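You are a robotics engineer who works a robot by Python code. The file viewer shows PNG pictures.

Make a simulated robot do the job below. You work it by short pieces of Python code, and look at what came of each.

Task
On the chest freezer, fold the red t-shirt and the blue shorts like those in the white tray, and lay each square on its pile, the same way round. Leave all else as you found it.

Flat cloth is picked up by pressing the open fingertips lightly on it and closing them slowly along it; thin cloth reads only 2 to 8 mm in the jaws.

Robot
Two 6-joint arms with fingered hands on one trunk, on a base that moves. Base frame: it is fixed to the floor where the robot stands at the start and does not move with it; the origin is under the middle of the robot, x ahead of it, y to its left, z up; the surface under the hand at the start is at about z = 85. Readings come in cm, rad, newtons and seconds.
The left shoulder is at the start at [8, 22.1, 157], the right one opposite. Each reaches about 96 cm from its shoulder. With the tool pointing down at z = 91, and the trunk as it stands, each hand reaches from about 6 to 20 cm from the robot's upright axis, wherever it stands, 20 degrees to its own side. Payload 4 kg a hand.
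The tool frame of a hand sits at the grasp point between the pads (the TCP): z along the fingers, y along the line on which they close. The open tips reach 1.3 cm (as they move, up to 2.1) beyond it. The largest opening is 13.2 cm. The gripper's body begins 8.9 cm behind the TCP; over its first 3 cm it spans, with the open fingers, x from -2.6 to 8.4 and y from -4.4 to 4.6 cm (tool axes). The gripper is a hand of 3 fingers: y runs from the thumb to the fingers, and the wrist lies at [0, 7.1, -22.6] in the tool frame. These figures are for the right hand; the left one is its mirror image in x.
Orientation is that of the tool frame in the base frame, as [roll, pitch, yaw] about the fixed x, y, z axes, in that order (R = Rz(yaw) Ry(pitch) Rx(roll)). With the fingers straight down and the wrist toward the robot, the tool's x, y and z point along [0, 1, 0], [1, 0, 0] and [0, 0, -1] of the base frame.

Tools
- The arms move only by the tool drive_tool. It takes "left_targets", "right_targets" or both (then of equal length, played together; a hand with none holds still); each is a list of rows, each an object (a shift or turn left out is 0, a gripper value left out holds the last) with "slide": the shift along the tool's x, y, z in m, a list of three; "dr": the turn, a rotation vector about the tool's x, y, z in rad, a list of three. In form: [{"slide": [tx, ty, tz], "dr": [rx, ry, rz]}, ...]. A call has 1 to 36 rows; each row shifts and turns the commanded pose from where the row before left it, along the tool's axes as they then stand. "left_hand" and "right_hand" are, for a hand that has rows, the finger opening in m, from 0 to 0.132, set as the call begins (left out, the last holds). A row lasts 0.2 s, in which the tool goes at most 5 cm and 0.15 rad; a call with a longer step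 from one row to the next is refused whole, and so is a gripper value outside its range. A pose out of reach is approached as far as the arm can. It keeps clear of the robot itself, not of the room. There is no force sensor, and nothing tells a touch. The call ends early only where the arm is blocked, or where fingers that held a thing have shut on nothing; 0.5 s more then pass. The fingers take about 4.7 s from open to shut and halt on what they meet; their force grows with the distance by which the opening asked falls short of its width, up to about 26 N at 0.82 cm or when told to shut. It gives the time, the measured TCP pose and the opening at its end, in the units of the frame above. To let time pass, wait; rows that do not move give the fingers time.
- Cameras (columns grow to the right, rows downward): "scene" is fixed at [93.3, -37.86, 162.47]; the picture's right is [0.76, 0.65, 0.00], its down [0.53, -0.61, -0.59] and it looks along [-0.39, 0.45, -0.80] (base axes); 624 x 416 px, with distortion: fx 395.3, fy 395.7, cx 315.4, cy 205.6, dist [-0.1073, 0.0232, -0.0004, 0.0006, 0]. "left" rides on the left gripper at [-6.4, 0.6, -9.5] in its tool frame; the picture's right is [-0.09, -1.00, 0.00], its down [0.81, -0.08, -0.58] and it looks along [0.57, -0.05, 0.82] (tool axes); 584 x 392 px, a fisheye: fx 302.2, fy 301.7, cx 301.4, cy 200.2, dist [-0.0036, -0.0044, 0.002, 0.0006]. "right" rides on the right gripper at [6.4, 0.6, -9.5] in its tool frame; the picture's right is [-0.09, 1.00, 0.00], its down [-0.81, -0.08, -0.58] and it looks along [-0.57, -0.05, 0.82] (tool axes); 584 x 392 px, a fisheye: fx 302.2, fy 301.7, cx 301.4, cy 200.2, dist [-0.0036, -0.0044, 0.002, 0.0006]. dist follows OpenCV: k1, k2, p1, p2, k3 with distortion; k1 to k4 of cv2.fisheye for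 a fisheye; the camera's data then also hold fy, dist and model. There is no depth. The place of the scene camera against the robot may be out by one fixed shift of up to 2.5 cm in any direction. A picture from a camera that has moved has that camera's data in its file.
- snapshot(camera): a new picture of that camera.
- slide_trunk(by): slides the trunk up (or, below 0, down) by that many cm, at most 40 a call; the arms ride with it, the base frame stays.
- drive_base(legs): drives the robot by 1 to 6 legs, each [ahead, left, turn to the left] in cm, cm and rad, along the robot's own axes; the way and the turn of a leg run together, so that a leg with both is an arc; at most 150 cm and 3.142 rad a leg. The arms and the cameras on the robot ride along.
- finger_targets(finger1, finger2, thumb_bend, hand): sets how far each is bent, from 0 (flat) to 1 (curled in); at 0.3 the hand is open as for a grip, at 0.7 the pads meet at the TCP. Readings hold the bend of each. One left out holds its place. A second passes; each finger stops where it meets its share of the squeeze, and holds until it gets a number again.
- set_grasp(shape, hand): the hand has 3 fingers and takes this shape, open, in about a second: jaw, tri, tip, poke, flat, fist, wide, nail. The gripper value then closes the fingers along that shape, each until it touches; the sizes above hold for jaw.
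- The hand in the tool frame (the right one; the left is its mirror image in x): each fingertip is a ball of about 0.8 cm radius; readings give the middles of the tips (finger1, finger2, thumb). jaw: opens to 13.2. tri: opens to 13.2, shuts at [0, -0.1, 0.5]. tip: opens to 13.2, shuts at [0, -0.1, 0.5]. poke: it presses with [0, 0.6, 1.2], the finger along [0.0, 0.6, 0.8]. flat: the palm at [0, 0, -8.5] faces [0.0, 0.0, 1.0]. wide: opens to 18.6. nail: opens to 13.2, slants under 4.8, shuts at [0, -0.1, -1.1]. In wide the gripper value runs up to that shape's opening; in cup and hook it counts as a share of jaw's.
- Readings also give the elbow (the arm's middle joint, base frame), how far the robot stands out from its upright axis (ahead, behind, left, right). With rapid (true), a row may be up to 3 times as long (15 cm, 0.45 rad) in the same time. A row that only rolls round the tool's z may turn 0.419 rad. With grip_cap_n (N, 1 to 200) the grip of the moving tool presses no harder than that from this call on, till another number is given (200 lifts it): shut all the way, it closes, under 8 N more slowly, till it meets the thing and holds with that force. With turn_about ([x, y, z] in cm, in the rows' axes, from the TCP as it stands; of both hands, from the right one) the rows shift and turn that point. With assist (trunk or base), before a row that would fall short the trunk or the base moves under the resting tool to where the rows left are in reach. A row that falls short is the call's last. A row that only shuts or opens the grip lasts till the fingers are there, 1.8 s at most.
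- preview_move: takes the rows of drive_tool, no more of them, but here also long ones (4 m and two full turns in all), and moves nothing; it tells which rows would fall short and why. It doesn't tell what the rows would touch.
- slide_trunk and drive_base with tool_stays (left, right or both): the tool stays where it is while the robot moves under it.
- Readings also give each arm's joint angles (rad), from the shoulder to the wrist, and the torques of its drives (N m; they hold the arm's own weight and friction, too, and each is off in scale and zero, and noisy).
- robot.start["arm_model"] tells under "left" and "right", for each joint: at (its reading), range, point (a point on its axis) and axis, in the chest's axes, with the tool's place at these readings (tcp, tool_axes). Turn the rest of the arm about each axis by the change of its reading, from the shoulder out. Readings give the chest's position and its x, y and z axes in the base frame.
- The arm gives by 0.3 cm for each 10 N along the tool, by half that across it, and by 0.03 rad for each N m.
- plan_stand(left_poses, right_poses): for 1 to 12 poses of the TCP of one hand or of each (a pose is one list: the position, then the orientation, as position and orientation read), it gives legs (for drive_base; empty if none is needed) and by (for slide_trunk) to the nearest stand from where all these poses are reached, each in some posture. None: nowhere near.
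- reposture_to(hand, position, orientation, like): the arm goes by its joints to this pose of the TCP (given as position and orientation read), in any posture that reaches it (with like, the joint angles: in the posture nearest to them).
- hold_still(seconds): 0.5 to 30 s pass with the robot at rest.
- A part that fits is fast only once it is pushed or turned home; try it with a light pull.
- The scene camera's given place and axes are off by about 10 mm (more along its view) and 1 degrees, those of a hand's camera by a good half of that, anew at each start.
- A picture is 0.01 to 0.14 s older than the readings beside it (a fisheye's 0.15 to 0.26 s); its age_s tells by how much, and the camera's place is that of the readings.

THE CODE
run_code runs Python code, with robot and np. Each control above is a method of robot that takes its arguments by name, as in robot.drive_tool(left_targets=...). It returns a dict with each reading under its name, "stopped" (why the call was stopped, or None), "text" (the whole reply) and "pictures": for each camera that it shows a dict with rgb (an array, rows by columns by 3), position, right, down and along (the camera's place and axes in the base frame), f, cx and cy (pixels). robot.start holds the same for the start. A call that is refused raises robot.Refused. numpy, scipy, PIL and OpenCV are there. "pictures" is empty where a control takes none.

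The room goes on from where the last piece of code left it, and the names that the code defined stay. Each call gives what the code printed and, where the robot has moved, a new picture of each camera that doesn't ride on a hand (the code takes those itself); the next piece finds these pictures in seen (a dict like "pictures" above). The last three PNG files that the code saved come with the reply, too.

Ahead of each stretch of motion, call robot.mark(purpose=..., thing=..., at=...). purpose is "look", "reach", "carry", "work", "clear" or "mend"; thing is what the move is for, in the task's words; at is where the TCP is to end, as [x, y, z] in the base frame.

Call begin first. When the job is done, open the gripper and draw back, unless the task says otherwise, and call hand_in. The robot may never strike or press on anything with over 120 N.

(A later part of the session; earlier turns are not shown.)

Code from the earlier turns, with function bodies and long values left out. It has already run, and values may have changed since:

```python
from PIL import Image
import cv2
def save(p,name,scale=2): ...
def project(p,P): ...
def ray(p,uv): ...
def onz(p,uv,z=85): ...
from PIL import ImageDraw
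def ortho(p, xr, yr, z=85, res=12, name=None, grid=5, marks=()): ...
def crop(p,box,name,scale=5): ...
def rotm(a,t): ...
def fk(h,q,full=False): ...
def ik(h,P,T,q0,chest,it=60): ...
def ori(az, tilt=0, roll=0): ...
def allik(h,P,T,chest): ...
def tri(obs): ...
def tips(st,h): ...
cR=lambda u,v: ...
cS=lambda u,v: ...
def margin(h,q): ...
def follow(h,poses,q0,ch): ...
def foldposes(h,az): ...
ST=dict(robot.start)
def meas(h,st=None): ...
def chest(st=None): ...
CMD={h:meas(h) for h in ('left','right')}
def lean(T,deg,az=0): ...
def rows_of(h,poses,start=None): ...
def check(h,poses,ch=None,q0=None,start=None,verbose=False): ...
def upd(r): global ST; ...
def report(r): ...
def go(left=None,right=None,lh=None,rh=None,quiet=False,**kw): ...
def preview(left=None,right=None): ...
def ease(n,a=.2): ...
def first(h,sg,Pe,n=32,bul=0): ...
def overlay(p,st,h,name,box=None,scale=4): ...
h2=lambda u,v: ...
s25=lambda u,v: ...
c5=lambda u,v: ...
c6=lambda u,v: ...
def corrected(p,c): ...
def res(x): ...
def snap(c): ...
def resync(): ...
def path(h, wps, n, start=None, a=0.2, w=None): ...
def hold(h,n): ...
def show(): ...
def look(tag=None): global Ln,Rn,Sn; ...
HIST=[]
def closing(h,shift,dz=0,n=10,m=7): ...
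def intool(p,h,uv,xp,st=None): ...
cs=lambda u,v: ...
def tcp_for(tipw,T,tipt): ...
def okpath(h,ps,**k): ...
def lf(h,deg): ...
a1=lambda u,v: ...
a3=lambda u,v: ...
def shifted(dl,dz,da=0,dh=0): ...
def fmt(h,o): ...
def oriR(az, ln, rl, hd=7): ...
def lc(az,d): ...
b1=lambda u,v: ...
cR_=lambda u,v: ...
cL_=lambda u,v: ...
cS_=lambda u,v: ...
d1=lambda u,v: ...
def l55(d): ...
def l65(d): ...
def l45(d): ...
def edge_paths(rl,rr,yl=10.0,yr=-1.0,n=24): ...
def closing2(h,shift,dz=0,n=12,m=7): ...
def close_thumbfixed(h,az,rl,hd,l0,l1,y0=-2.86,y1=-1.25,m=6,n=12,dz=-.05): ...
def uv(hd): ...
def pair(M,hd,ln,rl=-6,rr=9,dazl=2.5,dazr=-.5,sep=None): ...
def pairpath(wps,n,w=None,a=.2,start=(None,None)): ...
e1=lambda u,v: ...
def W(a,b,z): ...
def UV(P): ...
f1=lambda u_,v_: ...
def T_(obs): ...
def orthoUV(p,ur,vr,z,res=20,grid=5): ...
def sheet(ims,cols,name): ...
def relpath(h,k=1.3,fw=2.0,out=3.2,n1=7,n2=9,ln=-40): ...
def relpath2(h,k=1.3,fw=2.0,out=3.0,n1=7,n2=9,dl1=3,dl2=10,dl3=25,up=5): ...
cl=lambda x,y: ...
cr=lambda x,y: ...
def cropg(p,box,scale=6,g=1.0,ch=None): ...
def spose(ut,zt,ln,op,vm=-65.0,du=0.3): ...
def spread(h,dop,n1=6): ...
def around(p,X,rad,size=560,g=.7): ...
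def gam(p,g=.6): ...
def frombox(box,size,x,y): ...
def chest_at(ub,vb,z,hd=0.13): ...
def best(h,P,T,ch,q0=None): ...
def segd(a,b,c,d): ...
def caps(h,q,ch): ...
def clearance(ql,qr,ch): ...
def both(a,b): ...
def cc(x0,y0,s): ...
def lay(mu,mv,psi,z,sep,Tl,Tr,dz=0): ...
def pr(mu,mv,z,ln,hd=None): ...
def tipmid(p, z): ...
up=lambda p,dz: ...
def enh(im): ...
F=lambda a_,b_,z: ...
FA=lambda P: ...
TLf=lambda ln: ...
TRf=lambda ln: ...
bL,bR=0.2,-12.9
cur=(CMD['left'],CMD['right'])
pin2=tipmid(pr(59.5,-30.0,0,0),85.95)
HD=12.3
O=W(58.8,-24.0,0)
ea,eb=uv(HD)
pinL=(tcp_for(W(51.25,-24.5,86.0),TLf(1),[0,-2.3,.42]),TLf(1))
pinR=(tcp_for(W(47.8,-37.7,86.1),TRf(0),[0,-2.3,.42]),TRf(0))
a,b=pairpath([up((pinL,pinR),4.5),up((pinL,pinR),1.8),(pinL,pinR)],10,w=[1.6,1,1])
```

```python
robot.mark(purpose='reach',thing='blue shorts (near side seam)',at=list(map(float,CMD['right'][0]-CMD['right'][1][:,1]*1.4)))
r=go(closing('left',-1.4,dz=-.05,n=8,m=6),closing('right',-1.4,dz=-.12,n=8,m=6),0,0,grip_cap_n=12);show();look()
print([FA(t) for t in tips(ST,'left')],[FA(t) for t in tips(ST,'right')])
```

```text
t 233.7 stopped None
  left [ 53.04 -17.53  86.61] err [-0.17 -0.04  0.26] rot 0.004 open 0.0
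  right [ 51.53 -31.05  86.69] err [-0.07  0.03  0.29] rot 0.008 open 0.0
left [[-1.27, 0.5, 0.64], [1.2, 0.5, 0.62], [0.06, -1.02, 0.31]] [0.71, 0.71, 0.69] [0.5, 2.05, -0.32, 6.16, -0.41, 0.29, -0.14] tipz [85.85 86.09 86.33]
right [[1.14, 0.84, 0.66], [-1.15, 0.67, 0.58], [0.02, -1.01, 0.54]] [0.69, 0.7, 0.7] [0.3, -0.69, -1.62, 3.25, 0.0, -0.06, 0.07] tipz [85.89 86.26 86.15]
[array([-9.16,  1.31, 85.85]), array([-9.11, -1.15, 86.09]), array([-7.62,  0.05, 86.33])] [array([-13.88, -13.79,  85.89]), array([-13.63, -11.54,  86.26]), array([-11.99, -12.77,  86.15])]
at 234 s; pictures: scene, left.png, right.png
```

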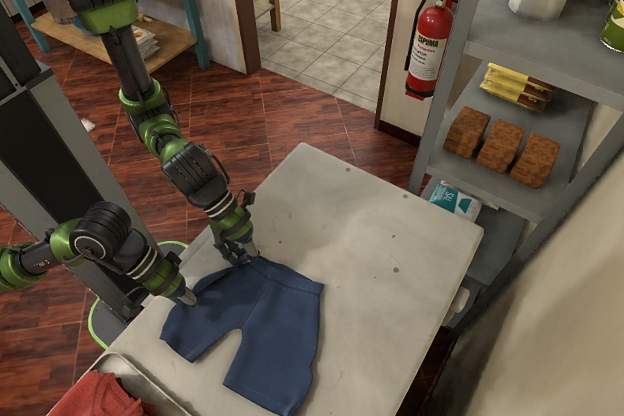

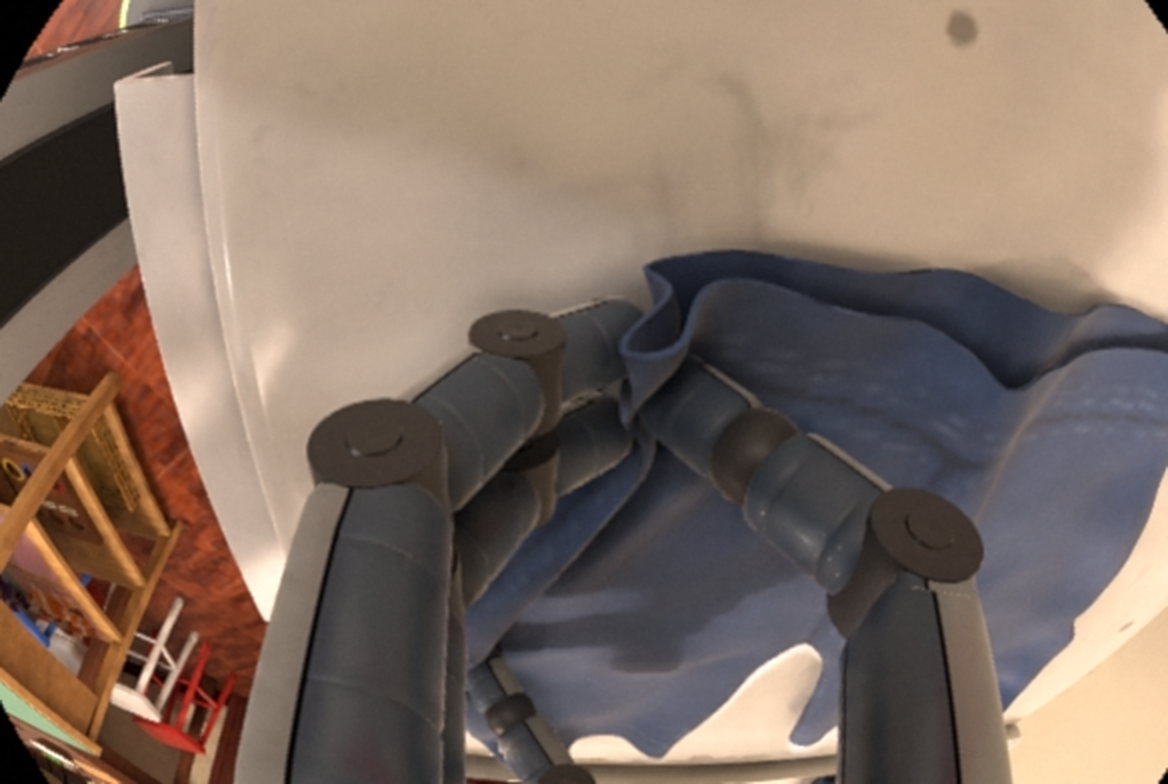

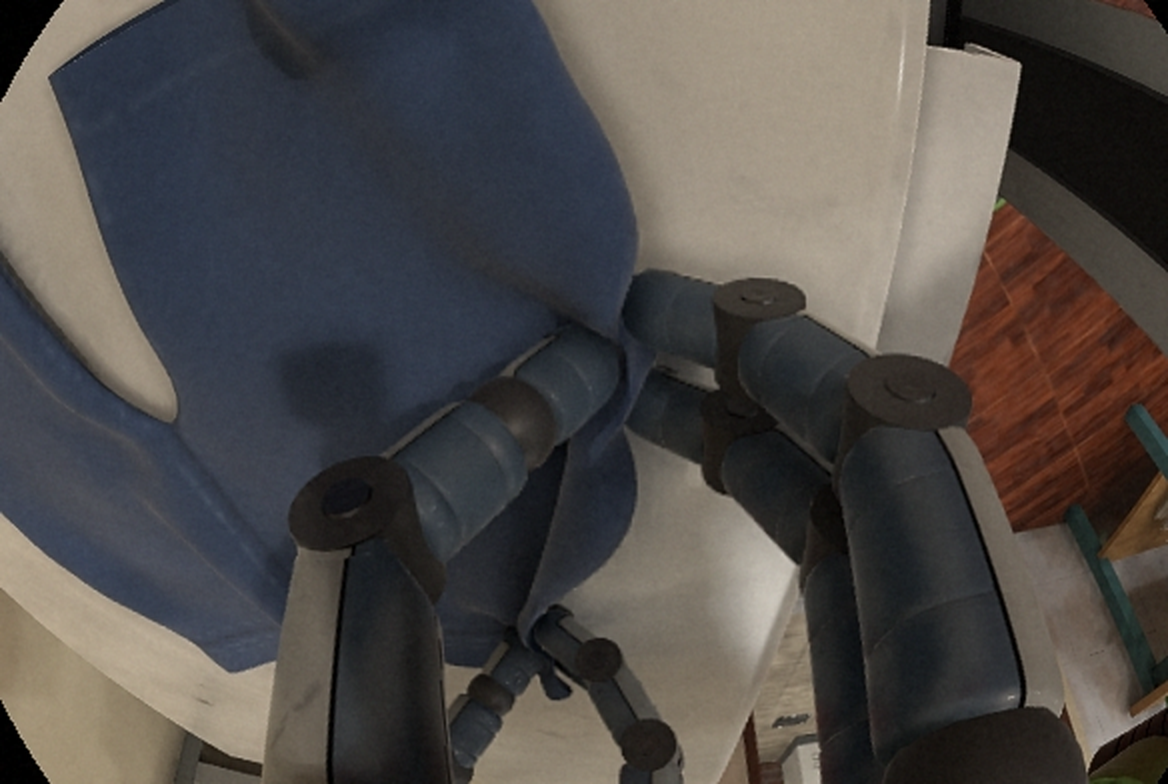

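```python
CT=[0,-.1,.5]
def fp(al,hl,ar,hr,ln,bl=0.05,br=-12.75):
    Tl,Tr=TLf(ln),TRf(ln)
    return (tcp_for(F(al,bl,85+hl),Tl,CT),Tl),(tcp_for(F(ar,br,85+hr),Tr,CT),Tr)
wps=[fp(-7.4,3.9,-11.0,5.2,0),fp(-4.1,6.8,-6.2,9.9,-3),fp(0,8.2,0,12.2,-10),fp(3.9,7.6,5.8,11.1,-20),fp(6.8,5.4,10.2,7.2,-29),fp(8.1,3.2,12.3,3.4,-35)]
a,b=pairpath(wps,17,w=[4.5,6.7,6.6,5.9,5.9,4.6],a=.18)
if both(a,b):
    robot.mark(purpose='work',thing='blue shorts (fold leg onto leg)',at=list(map(float,b[-1][0])))
    r=go(a,b);show();look()
```

```text
left n 17 maxerr 0.000 margin 0.02 j4 row3 step 1.7cm 0.073rad dq 0.12 qend [-0.13  0.55  0.    1.3   0.06 -1.76 -2.9 ]
right n 17 maxerr 0.000 margin 0.03 j4 row3 step 2.6cm 0.073rad dq 0.19 qend [-0.31  0.86  0.    0.77  0.08 -1.52 -2.88]
clearance (np.float64(5.8), 'body', 'body')
t 237.8 stopped None
  left [ 69.62 -13.92  88.63] err [ 0.01  0.02 -0.04] rot 0.006 open 0.0
  right [ 76.48 -25.58  88.86] err [ 0.02  0.06 -0.  ] rot 0.005 open 0.0
left [[-1.22, 0.44, 0.56], [1.21, 0.31, 0.63], [0.05, -0.9, 0.36]] [0.72, 0.72, 0.69] [0.63, 17.05, -0.53, 8.34, -0.22, -0.12, -0.1] tipz [88.34 88.38 87.82]
right [[1.08, 0.68, 0.56], [-1.13, 0.75, 0.71], [-0.02, -0.84, 0.49]] [0.7, 0.7, 0.7] [0.49, 18.79, -1.87, 7.45, -0.06, -0.04, 0.14] tipz [88.68 88.82 87.98]
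at 238 s; pictures: scene, left.png, right.png
```

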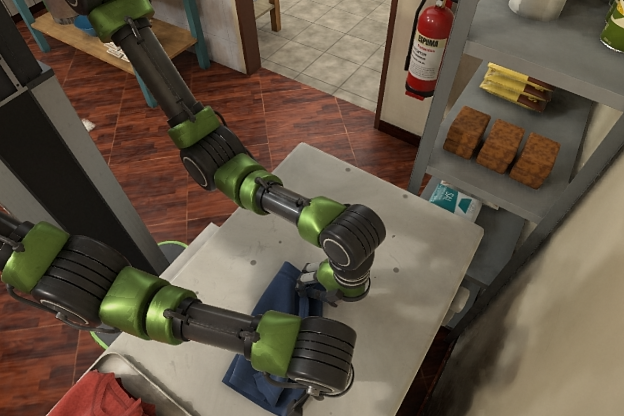

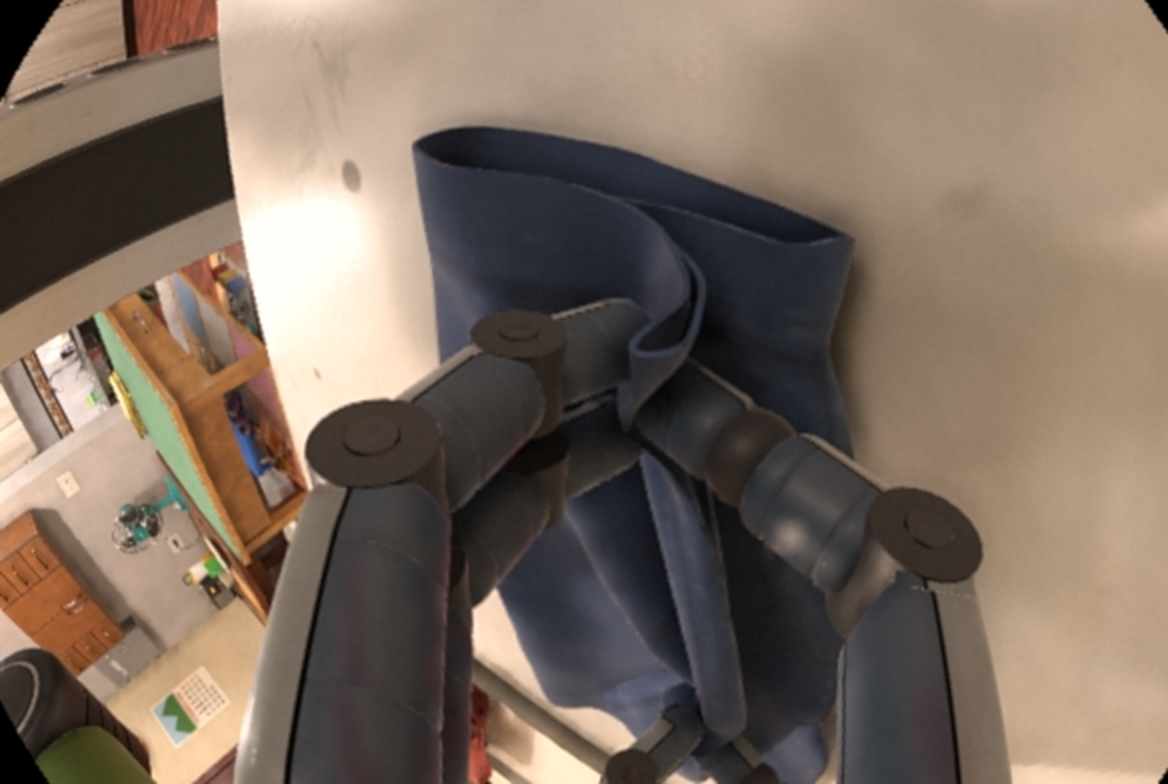

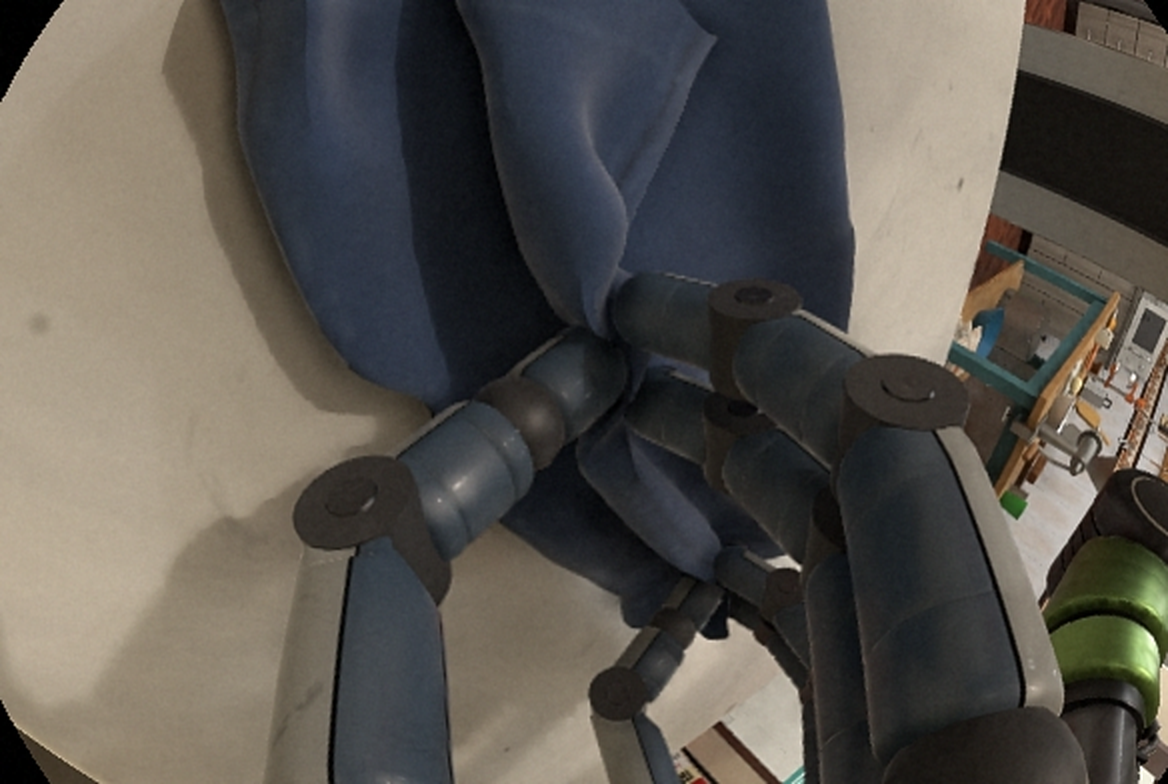

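```python
def orthoF(p,ar,br,z,res=20,grid=5):
    Wd=int((br[1]-br[0])*res);H=int((ar[1]-ar[0])*res)
    A,B_=np.meshgrid(ar[1]-(np.arange(H)+.5)/res,br[1]-(np.arange(Wd)+.5)/res,indexing='ij')
    P=O+A[...,None]*ea+B_[...,None]*eb+np.array([0,0,z]);q=project(p,P).astype(np.float32)
    im=Image.fromarray(cv2.remap(p['rgb'],q[...,0],q[...,1],cv2.INTER_CUBIC));d=ImageDraw.Draw(im,'RGBA')
    for x in range(int(np.ceil(ar[0]/grid)*grid),int(ar[1])+1,grid):
        r_=(ar[1]-x)*res;d.line([(0,r_),(Wd,r_)],fill=(0,255,255,80));d.text((2,r_+1),str(x),fill=(255,255,0))
    for y in range(int(np.ceil(br[0]/grid)*grid),int(br[1])+1,grid):
        c=(br[1]-y)*res;d.line([(c,0),(c,H)],fill=(0,255,255,80));d.text((c+2,2),str(y),fill=(255,255,0))
    return im
sheet([orthoF(gam(p),(-4,21),(-26,7),86.2,17) for p in (Sn,Ln,Rn)],3,'a.png')
print(FA(Ln['position']),FA(Rn['position']))
cropg(Sn,(205,250,345,416),6,.55).save('b.png')
```

```text
[12.68  7.32 96.55] [ 17.98 -20.1   96.64]
at 238 s; pictures: a.png, b.png
```

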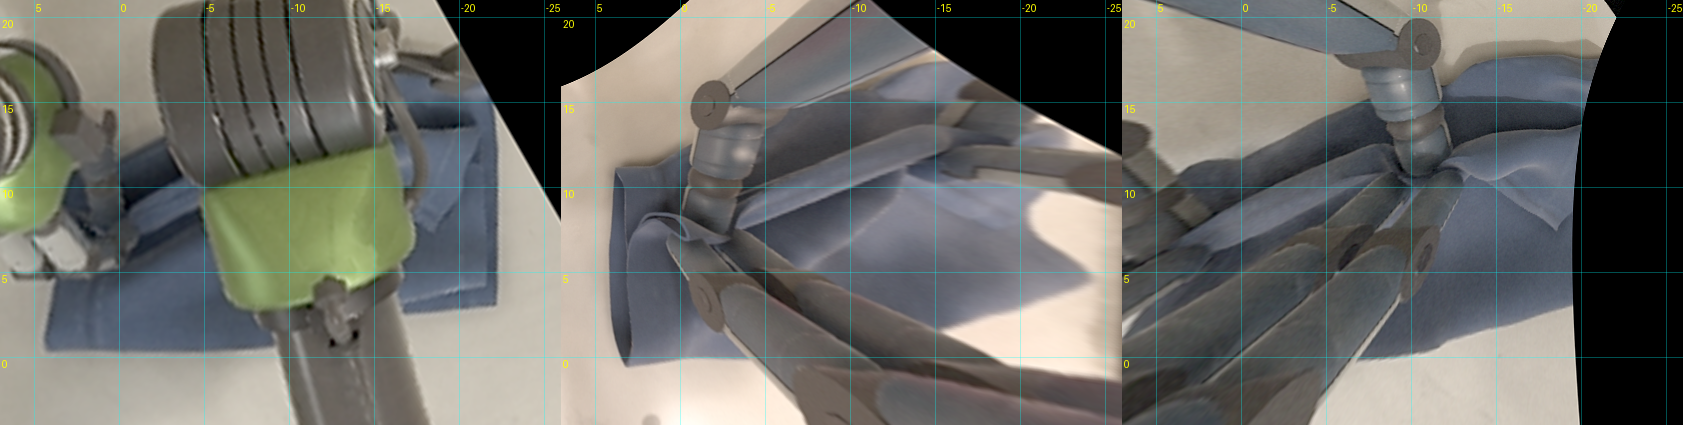

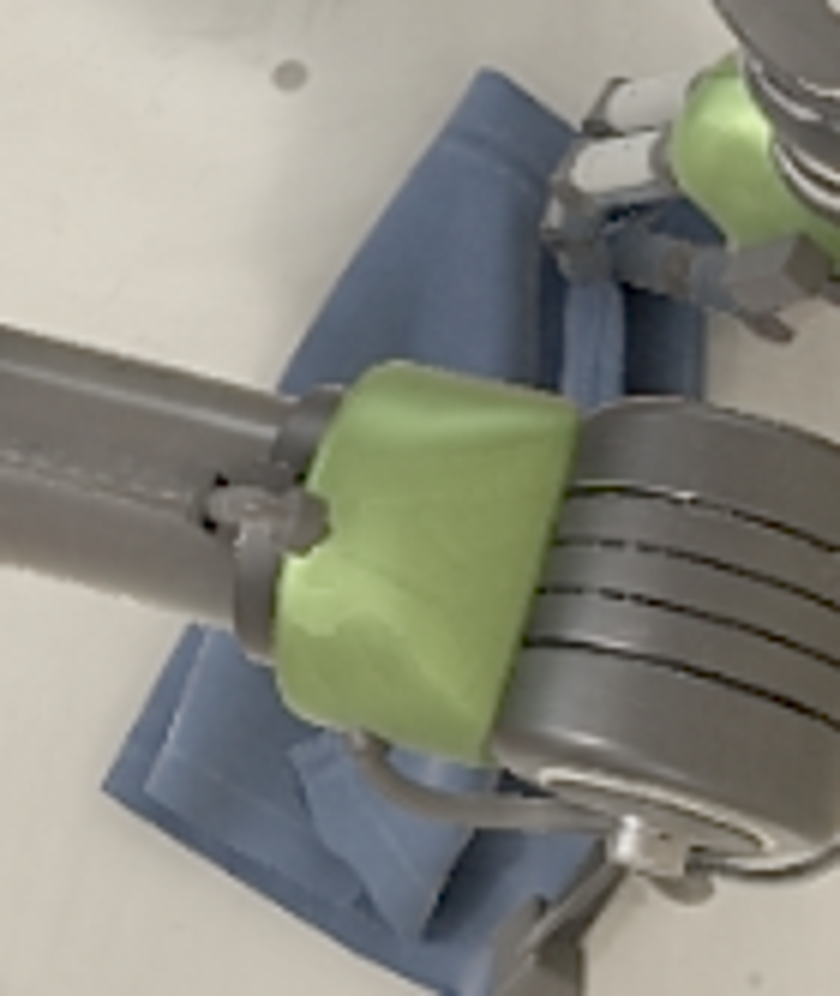

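```python
def rel3(h,k=1.2,fw=1.6,n1=6,dl1=2,dl2=9,end=None,n2=10):
    P,T=CMD[h];th=P+T@np.array([0,-.9,.45]);a=[]
    for i in range(n1):
        s=((i+1)/n1)**2;Ti=lean(T,dl1*s,HD)
        a.append((tcp_for(th+ea*fw*s+[0,0,-.3*min(1,(i+1)/3)],Ti,[0,-.9-1.45*min(1,(i+1)/5),.45]),Ti))
    T2=lean(T,dl2,HD)
    p2=tcp_for(th+ea*(fw+1.9)+[0,0,.5],T2,[0,-2.35,.45])
    return a+path(h,[(p2,T2),(p2+ea*-.3+[0,0,4],lean(T,dl2+12,HD)),end],n2+4,start=a[-1],w=[2.5,3.5,6])
a=rel3('left',end=(F(6,1,98),TLf(0)));b=rel3('right',end=(F(10,-16,97),oriR(HD+170,0,7,HD)))
if both(a,b):
    robot.mark(purpose='clear',thing='blue shorts',at=list(map(float,b[-1][0])))
    r=go(a,b,3.1,3.1,grip_cap_n=200);look()
    sheet([orthoF(gam(p),(-4,21),(-26,7),86.5,17) for p in (Sn,Ln,Rn)],3,'a.png')
```

```text
left n 20 maxerr 0.000 margin 0.10 j7 row12 step 1.5cm 0.064rad dq 0.09 qend [-0.2   0.25  0.    2.09 -0.13 -1.65 -2.87]
right n 20 maxerr 0.000 margin 0.12 j7 row8 step 1.5cm 0.064rad dq 0.12 qend [-0.35  0.41  0.    1.81 -0.18 -1.56 -2.72]
clearance (np.float64(5.8), 'body', 'body')
t 242.4 stopped None
  left [ 67.12 -13.48  97.94] err [-0.04  0.06 -0.06] rot 0.002 open 3.2
  right [ 74.73 -29.25  96.89] err [ 0.04  0.05 -0.11] rot 0.003 open 3.12
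at 242 s; pictures: scene, left.png, right.png, a.png
```

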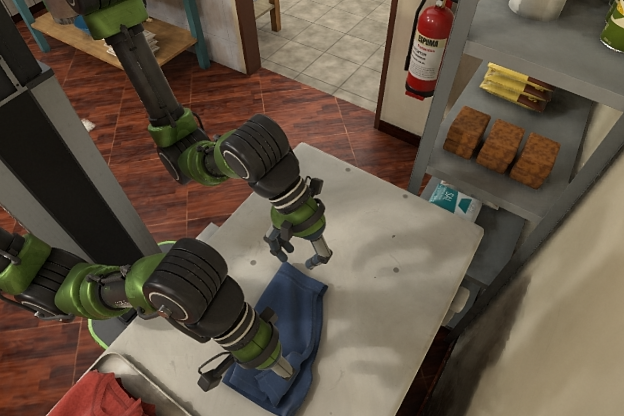

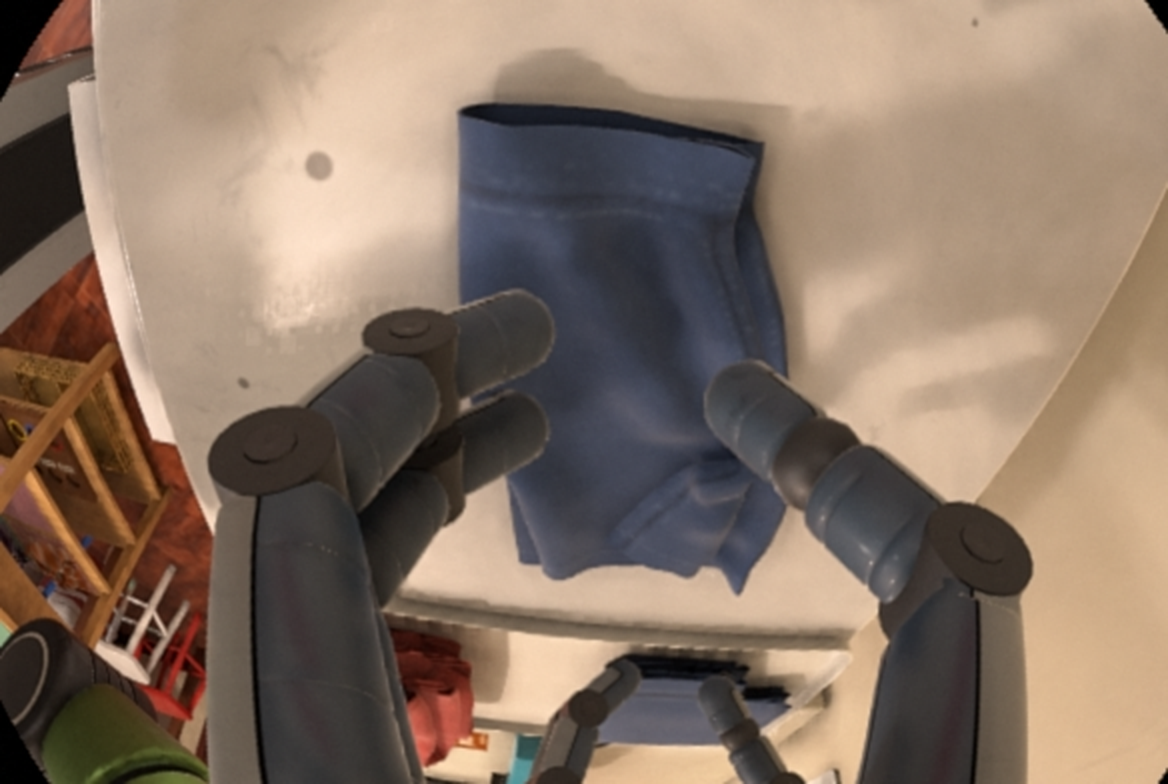

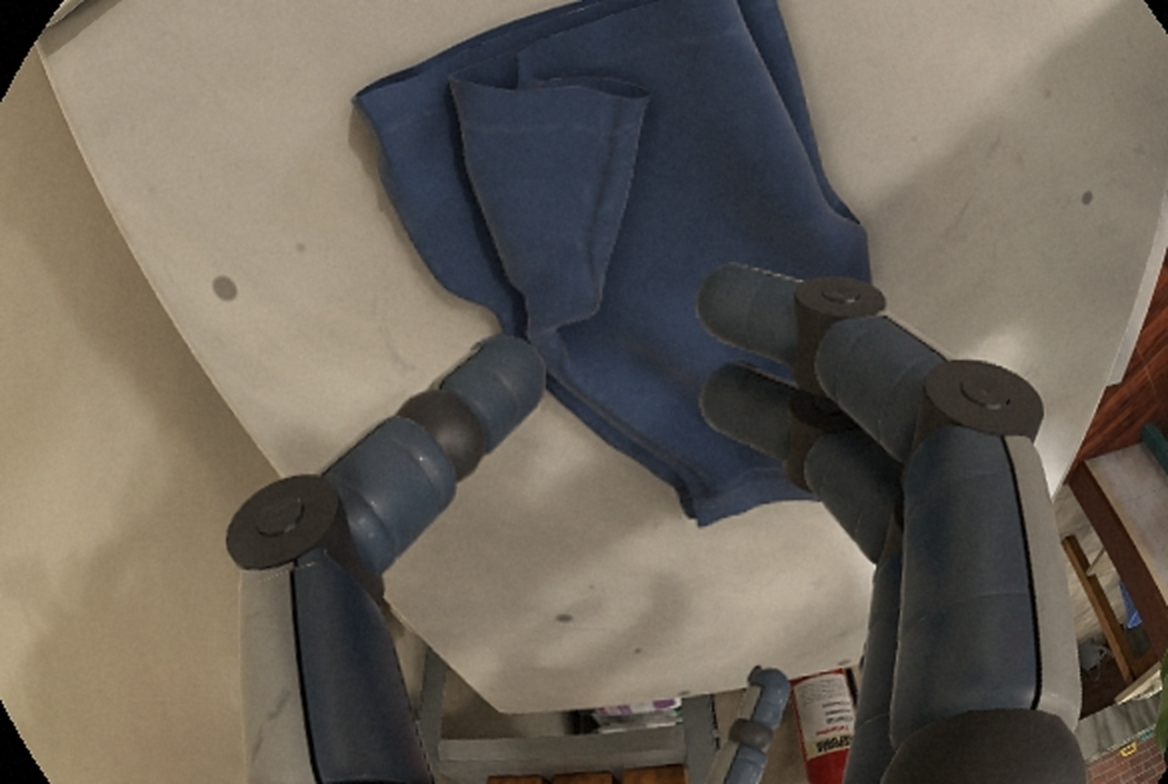

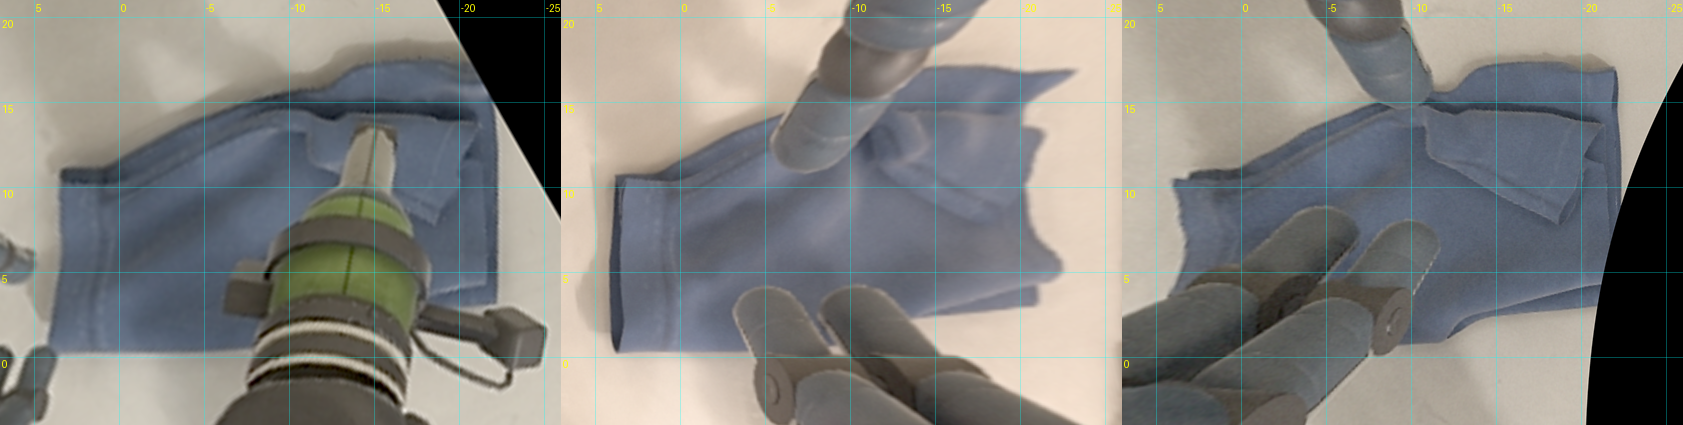

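```python
Rq=HIST[-2][2];Sq=HIST[-2][3]
for n,obs in [('flap corner',[(Rn,h2(648,98)),(Ln,h2(612,540))]),('flap corner RR',[(Rn,h2(648,98)),(Rq,h2(716,38))]),('flap root hem',[(Rn,h2(452,77)),(Ln,h2(692,577))]),('flap shoulder',[(Rn,h2(599,312)),(Ln,h2(690,465))]),('A outer',[(Rn,h2(357,96)),(Ln,h2(739,595))]),('waist top far',[(Rn,h2(702,524)),(Ln,h2(757,155))])]:
    X,e=tri(obs);print(n,FA(X),e)
cropg(Rn,(165,0,355,190),5,.55).save('a.png');cropg(Ln,(250,205,400,305),7,.55).save('b.png');cropg(Sn,(215,340,325,416),9,.55).save('c.png')
```

```text
flap corner [  7.98 -18.51  86.22] [2.4, 1.4]
flap corner RR [  7.83 -18.61  86.58] [0.1, 0.2]
flap root hem [ 13.44 -21.32  86.56] [1.8, 1.0]
flap shoulder [ 11.32 -11.39  86.97] [4.5, 3.6]
A outer [ 16.45 -22.04  87.3 ] [0.5, 0.3]
waist top far [10.33  3.38 86.84] [1.2, 1.8]
at 242 s; pictures: a.png, b.png, c.png
```

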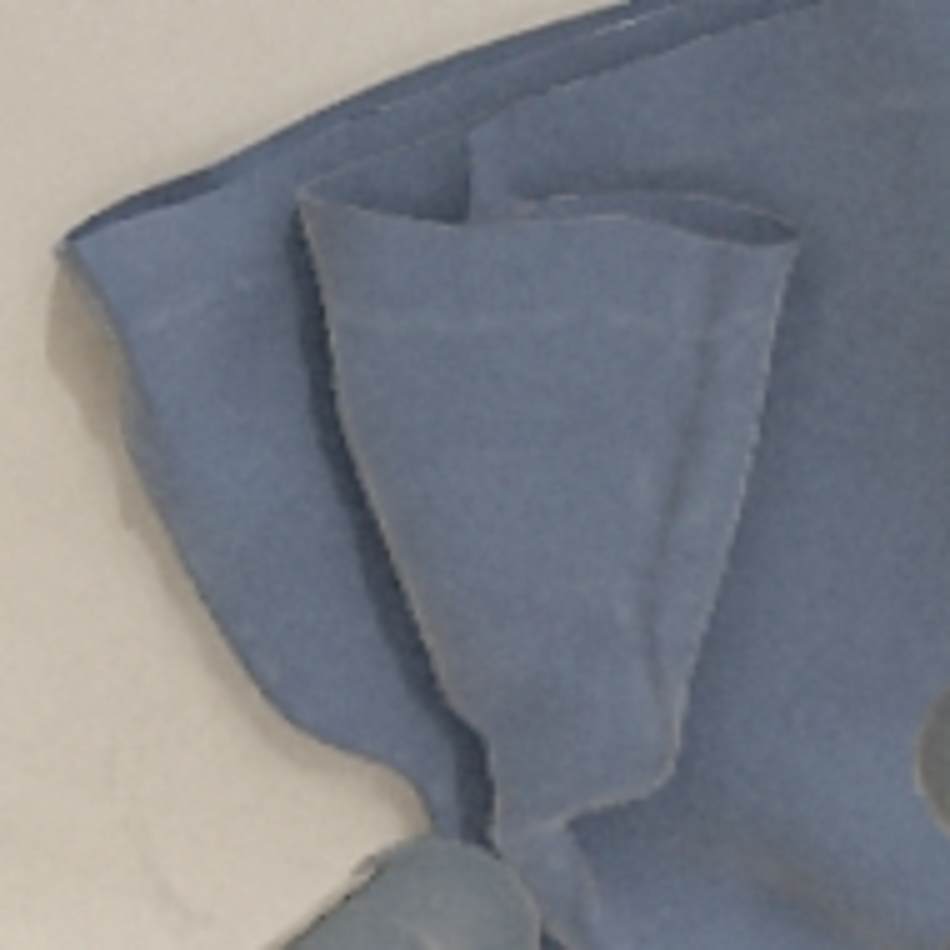

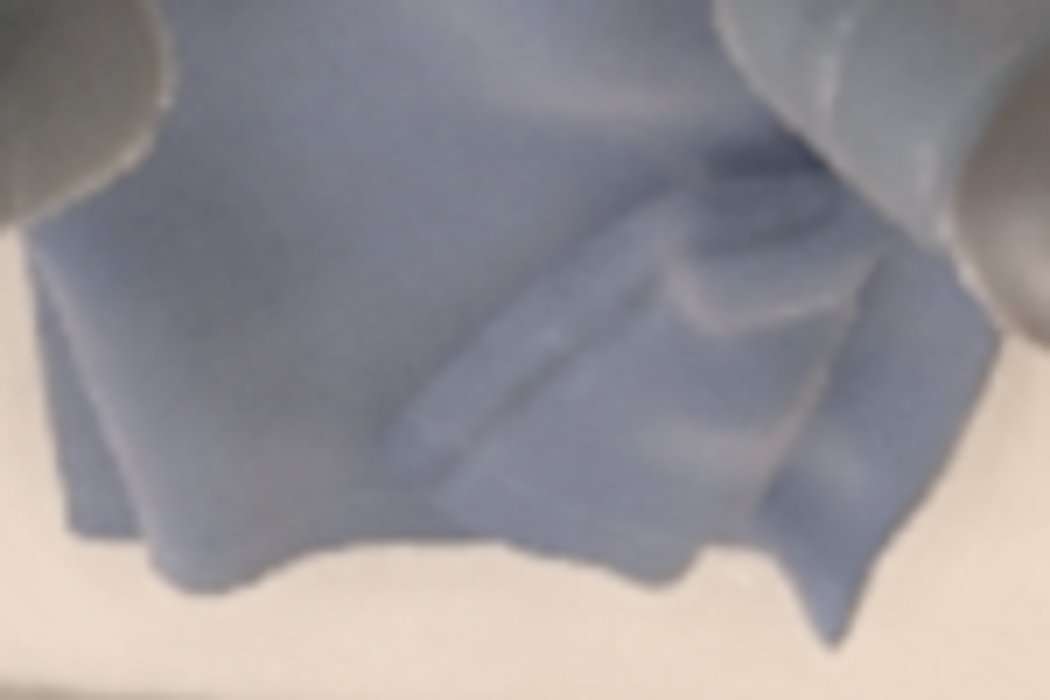

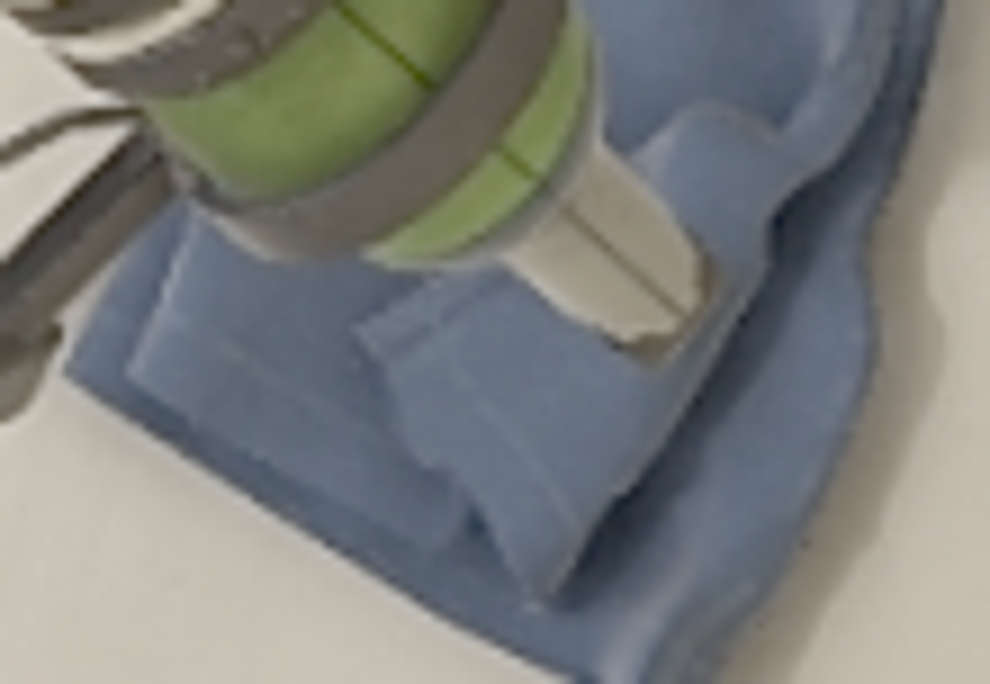

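```python
AZ=HD+180-15
def spr(op,zf,zt,f=(5.9,-16.2)):
    s=op+1.6;ln=np.degrees(np.arcsin((zt-zf+ -0.08)/s))
    T=lean(lean(ori(AZ),ln,AZ-180),2,AZ-90)
    return tcp_for(F(f[0],f[1],zf),T,[0,s/2,.5]),T
p0=spr(2.0,86.1,86.55)
b=path('right',[(p0[0]+[0,0,4.5],p0[1]),(p0[0]+[0,0,1.5],p0[1]),p0],11,w=[2,1,1])
if both([CMD['left']]*11,b):
    robot.mark(purpose='mend',thing='blue shorts (unfold the leg corner)',at=list(map(float,p0[0])))
    r=go(None,b,None,2.0);show();look();print([FA(t) for t in tips(ST,'right')])
```

```text
left n 11 maxerr 0.000 margin 0.14 j7 row0 step 0.0cm 0.000rad dq 0.00 qend [-0.2   0.25  0.    2.09 -0.12 -1.65 -2.87]
right n 11 maxerr 0.000 margin 0.29 j7 row0 step 1.5cm 0.041rad dq 0.05 qend [-0.43  0.21  0.    1.76 -0.42 -1.28 -2.54]
clearance (np.float64(7.9), 'wrist', 'fore')
t 244.8 stopped None
  left [ 67.07 -13.49  97.98] err [-0.09  0.05 -0.02] rot 0.002 open 3.2
  right [ 72.41 -30.43  86.94] err [-0.05  0.04  0.16] rot 0.005 open 2.0
left [[-1.22, 2.29, 0.46], [1.24, 2.29, 0.56], [0.02, -2.37, 0.37]] [0.61, 0.61, 0.6] [0.53, 11.43, -0.57, 7.99, -0.1, 0.53, -0.01] tipz [97.42 97.54 97.6 ]
right [[1.15, 1.77, 0.51], [-1.19, 1.68, 0.45], [0.05, -1.87, 0.41]] [0.64, 0.64, 0.64] [0.66, 9.0, -1.42, 5.31, -0.14, 0.55, 0.21] tipz [86.21 86.36 86.72]
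[array([  5.59, -17.27,  86.21]), array([  6.27, -15.03,  86.36]), array([  9.36, -17.14,  86.72])]
at 245 s; pictures: scene, left.png, right.png
```

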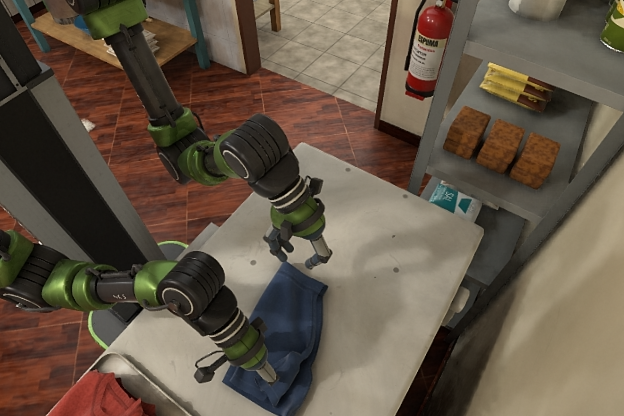

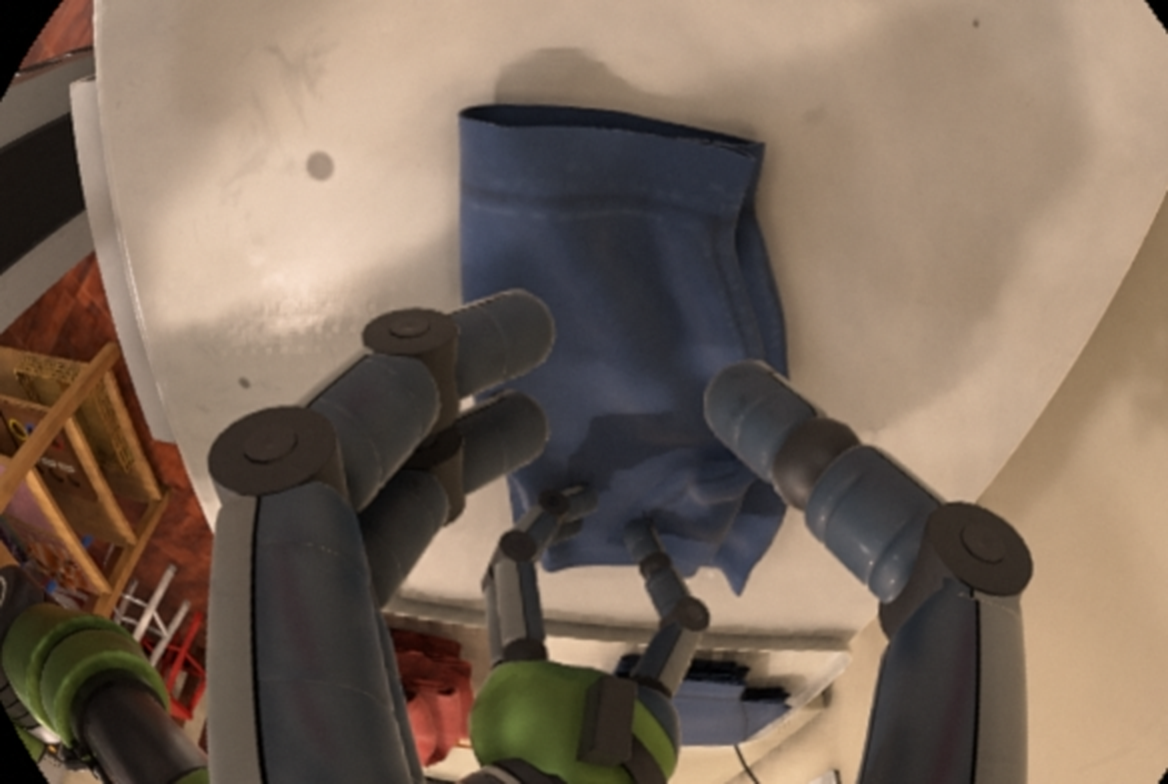

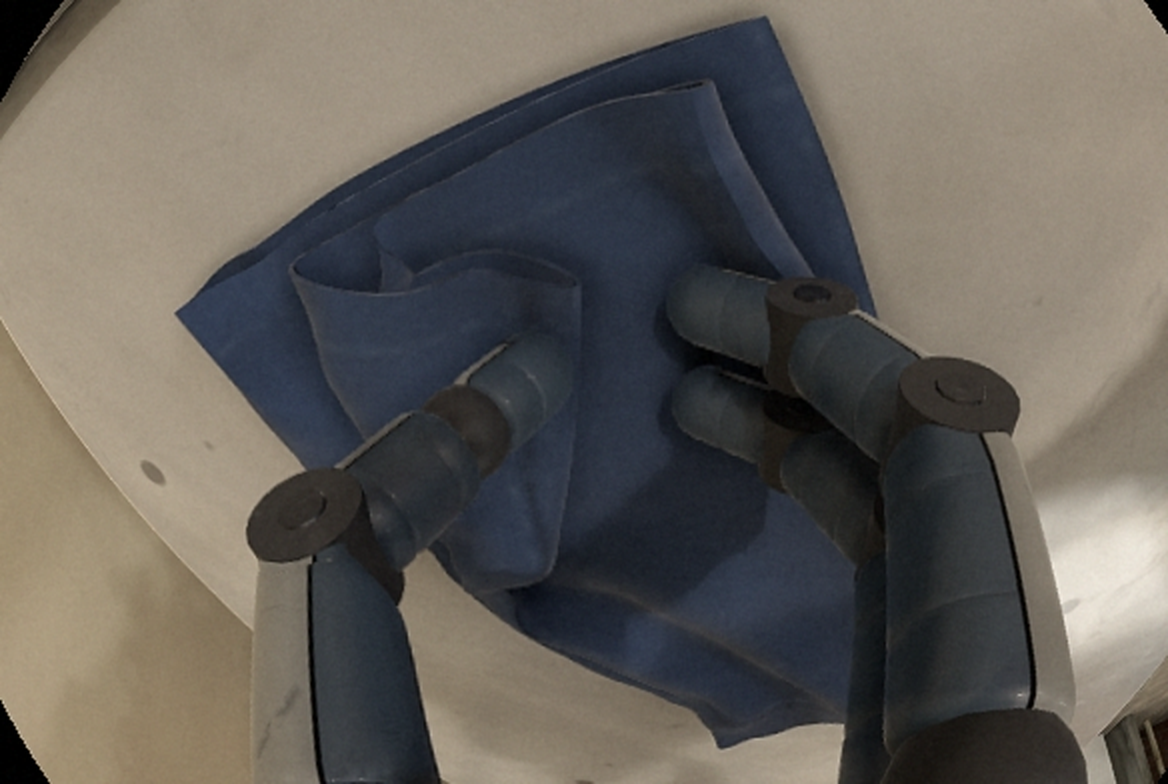

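```python
ops=[min(6.0,2.0+.56*(i+1)) for i in range(8)]
b=[spr(o,85.9,86.42) for o in ops]
if okpath('right',b):
    r=go(None,b,None,6.0);show();look();print([FA(t) for t in tips(ST,'right')])
```

```text
right n 8 maxerr 0.000 margin 0.43 j7 row7 step 0.3cm 0.013rad dq 0.01 qend [-0.39  0.27  0.    1.67 -0.37 -1.28 -2.58]
t 247.0 stopped None
  left [ 67.07 -13.48  97.98] err [-0.09  0.06 -0.02] rot 0.002 open 3.2
  right [ 74.4  -30.48  86.76] err [-0.09  0.09  0.14] rot 0.008 open 2.78
left [[-1.22, 2.29, 0.46], [1.24, 2.29, 0.56], [0.02, -2.37, 0.37]] [0.61, 0.61, 0.6] [0.34, 12.34, -0.56, 8.11, -0.1, 0.44, -0.05] tipz [97.42 97.54 97.6 ]
right [[1.3, 1.75, 0.33], [-1.2, 1.77, 0.37], [0.06, -2.08, 0.23]] [0.65, 0.64, 0.61] [0.88, 8.17, -1.51, 5.43, -0.17, 0.41, 0.03] tipz [86.27 86.34 86.65]
[array([  7.47, -17.89,  86.27]), array([  8.09, -15.47,  86.34]), array([ 11.47, -17.68,  86.65])]
at 247 s; pictures: scene, left.png, right.png
```

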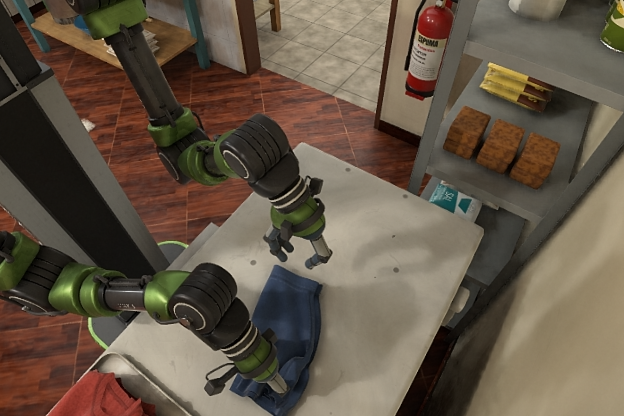

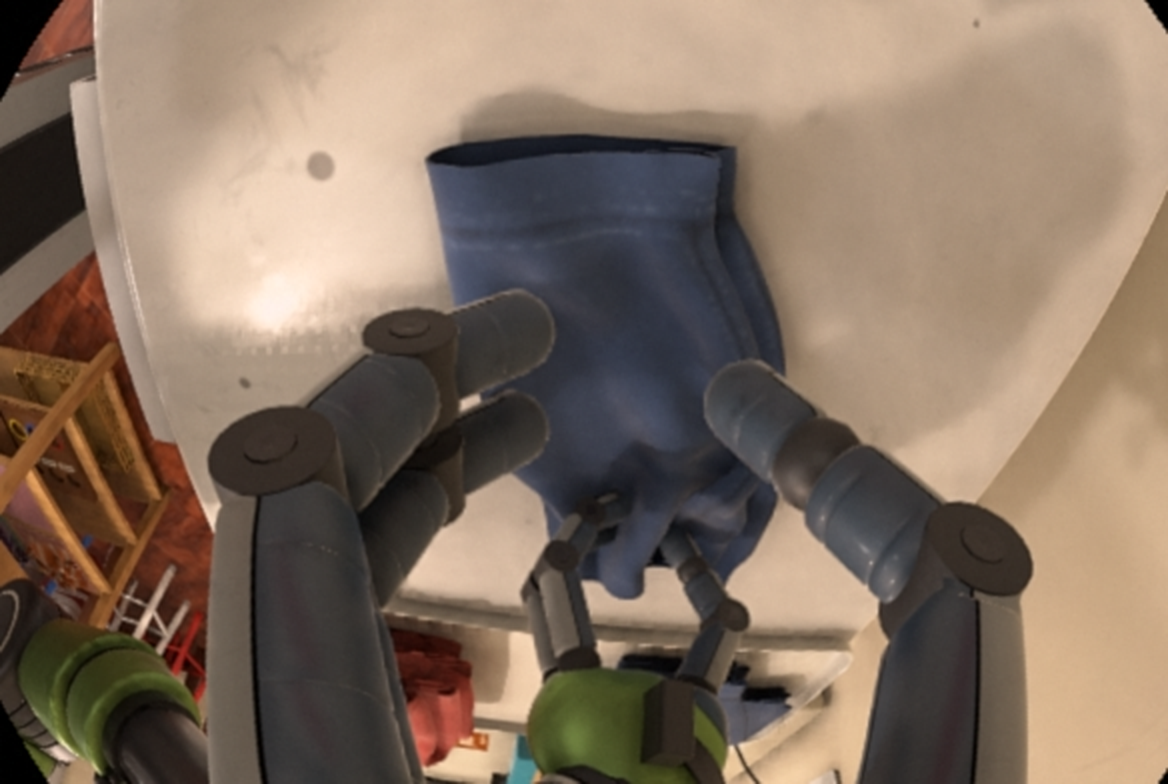

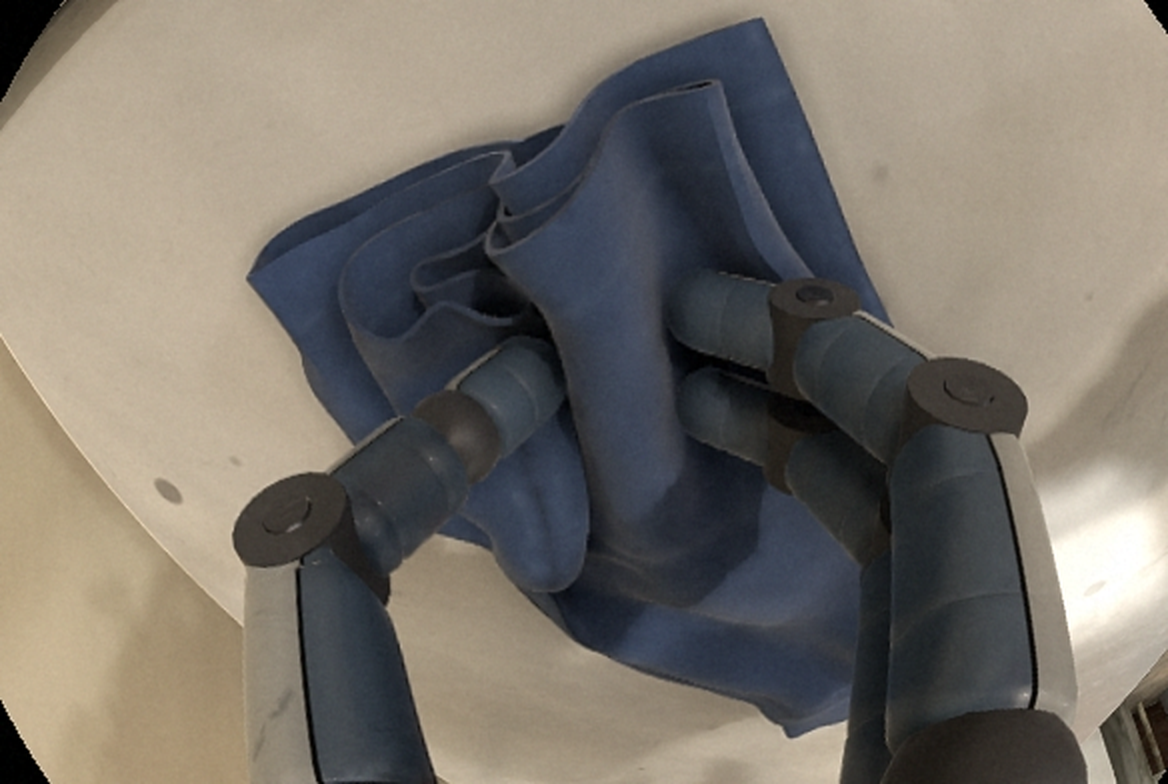

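```python
print(r['text'])
look()
cropg(Rn,(110,0,460,380),3,.55).save('a.png')
```

```text
clock: 247.0
left_position: [67.07, -13.48, 97.98]
left_orientation: [3.138, -0.087, -1.338]
left_opening: 3.2
left_shape: jaw
left_bend: [0.61, 0.61, 0.6]
left_fingertips: [[-1.22, 2.29, 0.46], [1.24, 2.29, 0.56], [0.02, -2.37, 0.37]]
left_joint angles: [-0.199, 0.248, 0.0, 2.1, -0.127, -1.656, -2.866]
left_joint torques: [0.34, 12.34, -0.56, 8.11, -0.1, 0.44, -0.05]
left_elbow: [32.6, -11.4, 99.3]
right_position: [74.4, -30.48, 86.76]
right_orientation: [-3.082, 0.042, -1.615]
right_opening: 2.78
right_shape: jaw
right_bend: [0.65, 0.64, 0.61]
right_fingertips: [[1.3, 1.75, 0.33], [-1.2, 1.77, 0.37], [0.06, -2.08, 0.23]]
right_joint angles: [-0.393, 0.262, 0.0, 1.696, -0.368, -1.288, -2.576]
right_joint torques: [0.88, 8.17, -1.51, 5.43, -0.17, 0.41, 0.03]
right_elbow: [37.1, -47.6, 99.5]
right joints allow a turn about the tool's z of: [1.396, -0.349]
trunk travel left (down, up): [-59.7, 24.3]
robot x, y, heading: [14.55, -33.23, 0.131]
stands out: [66.0, 29.0, 31.0, 31.0]
chest position: [14.94, -33.39, 134.73]
chest axes: [[0.9915, 0.1302, -0.0017], [-0.1302, 0.9915, -0.0003], [0.0016, 0.0005, 1.0]]
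at 247 s; pictures: left.png, right.png, a.png
```

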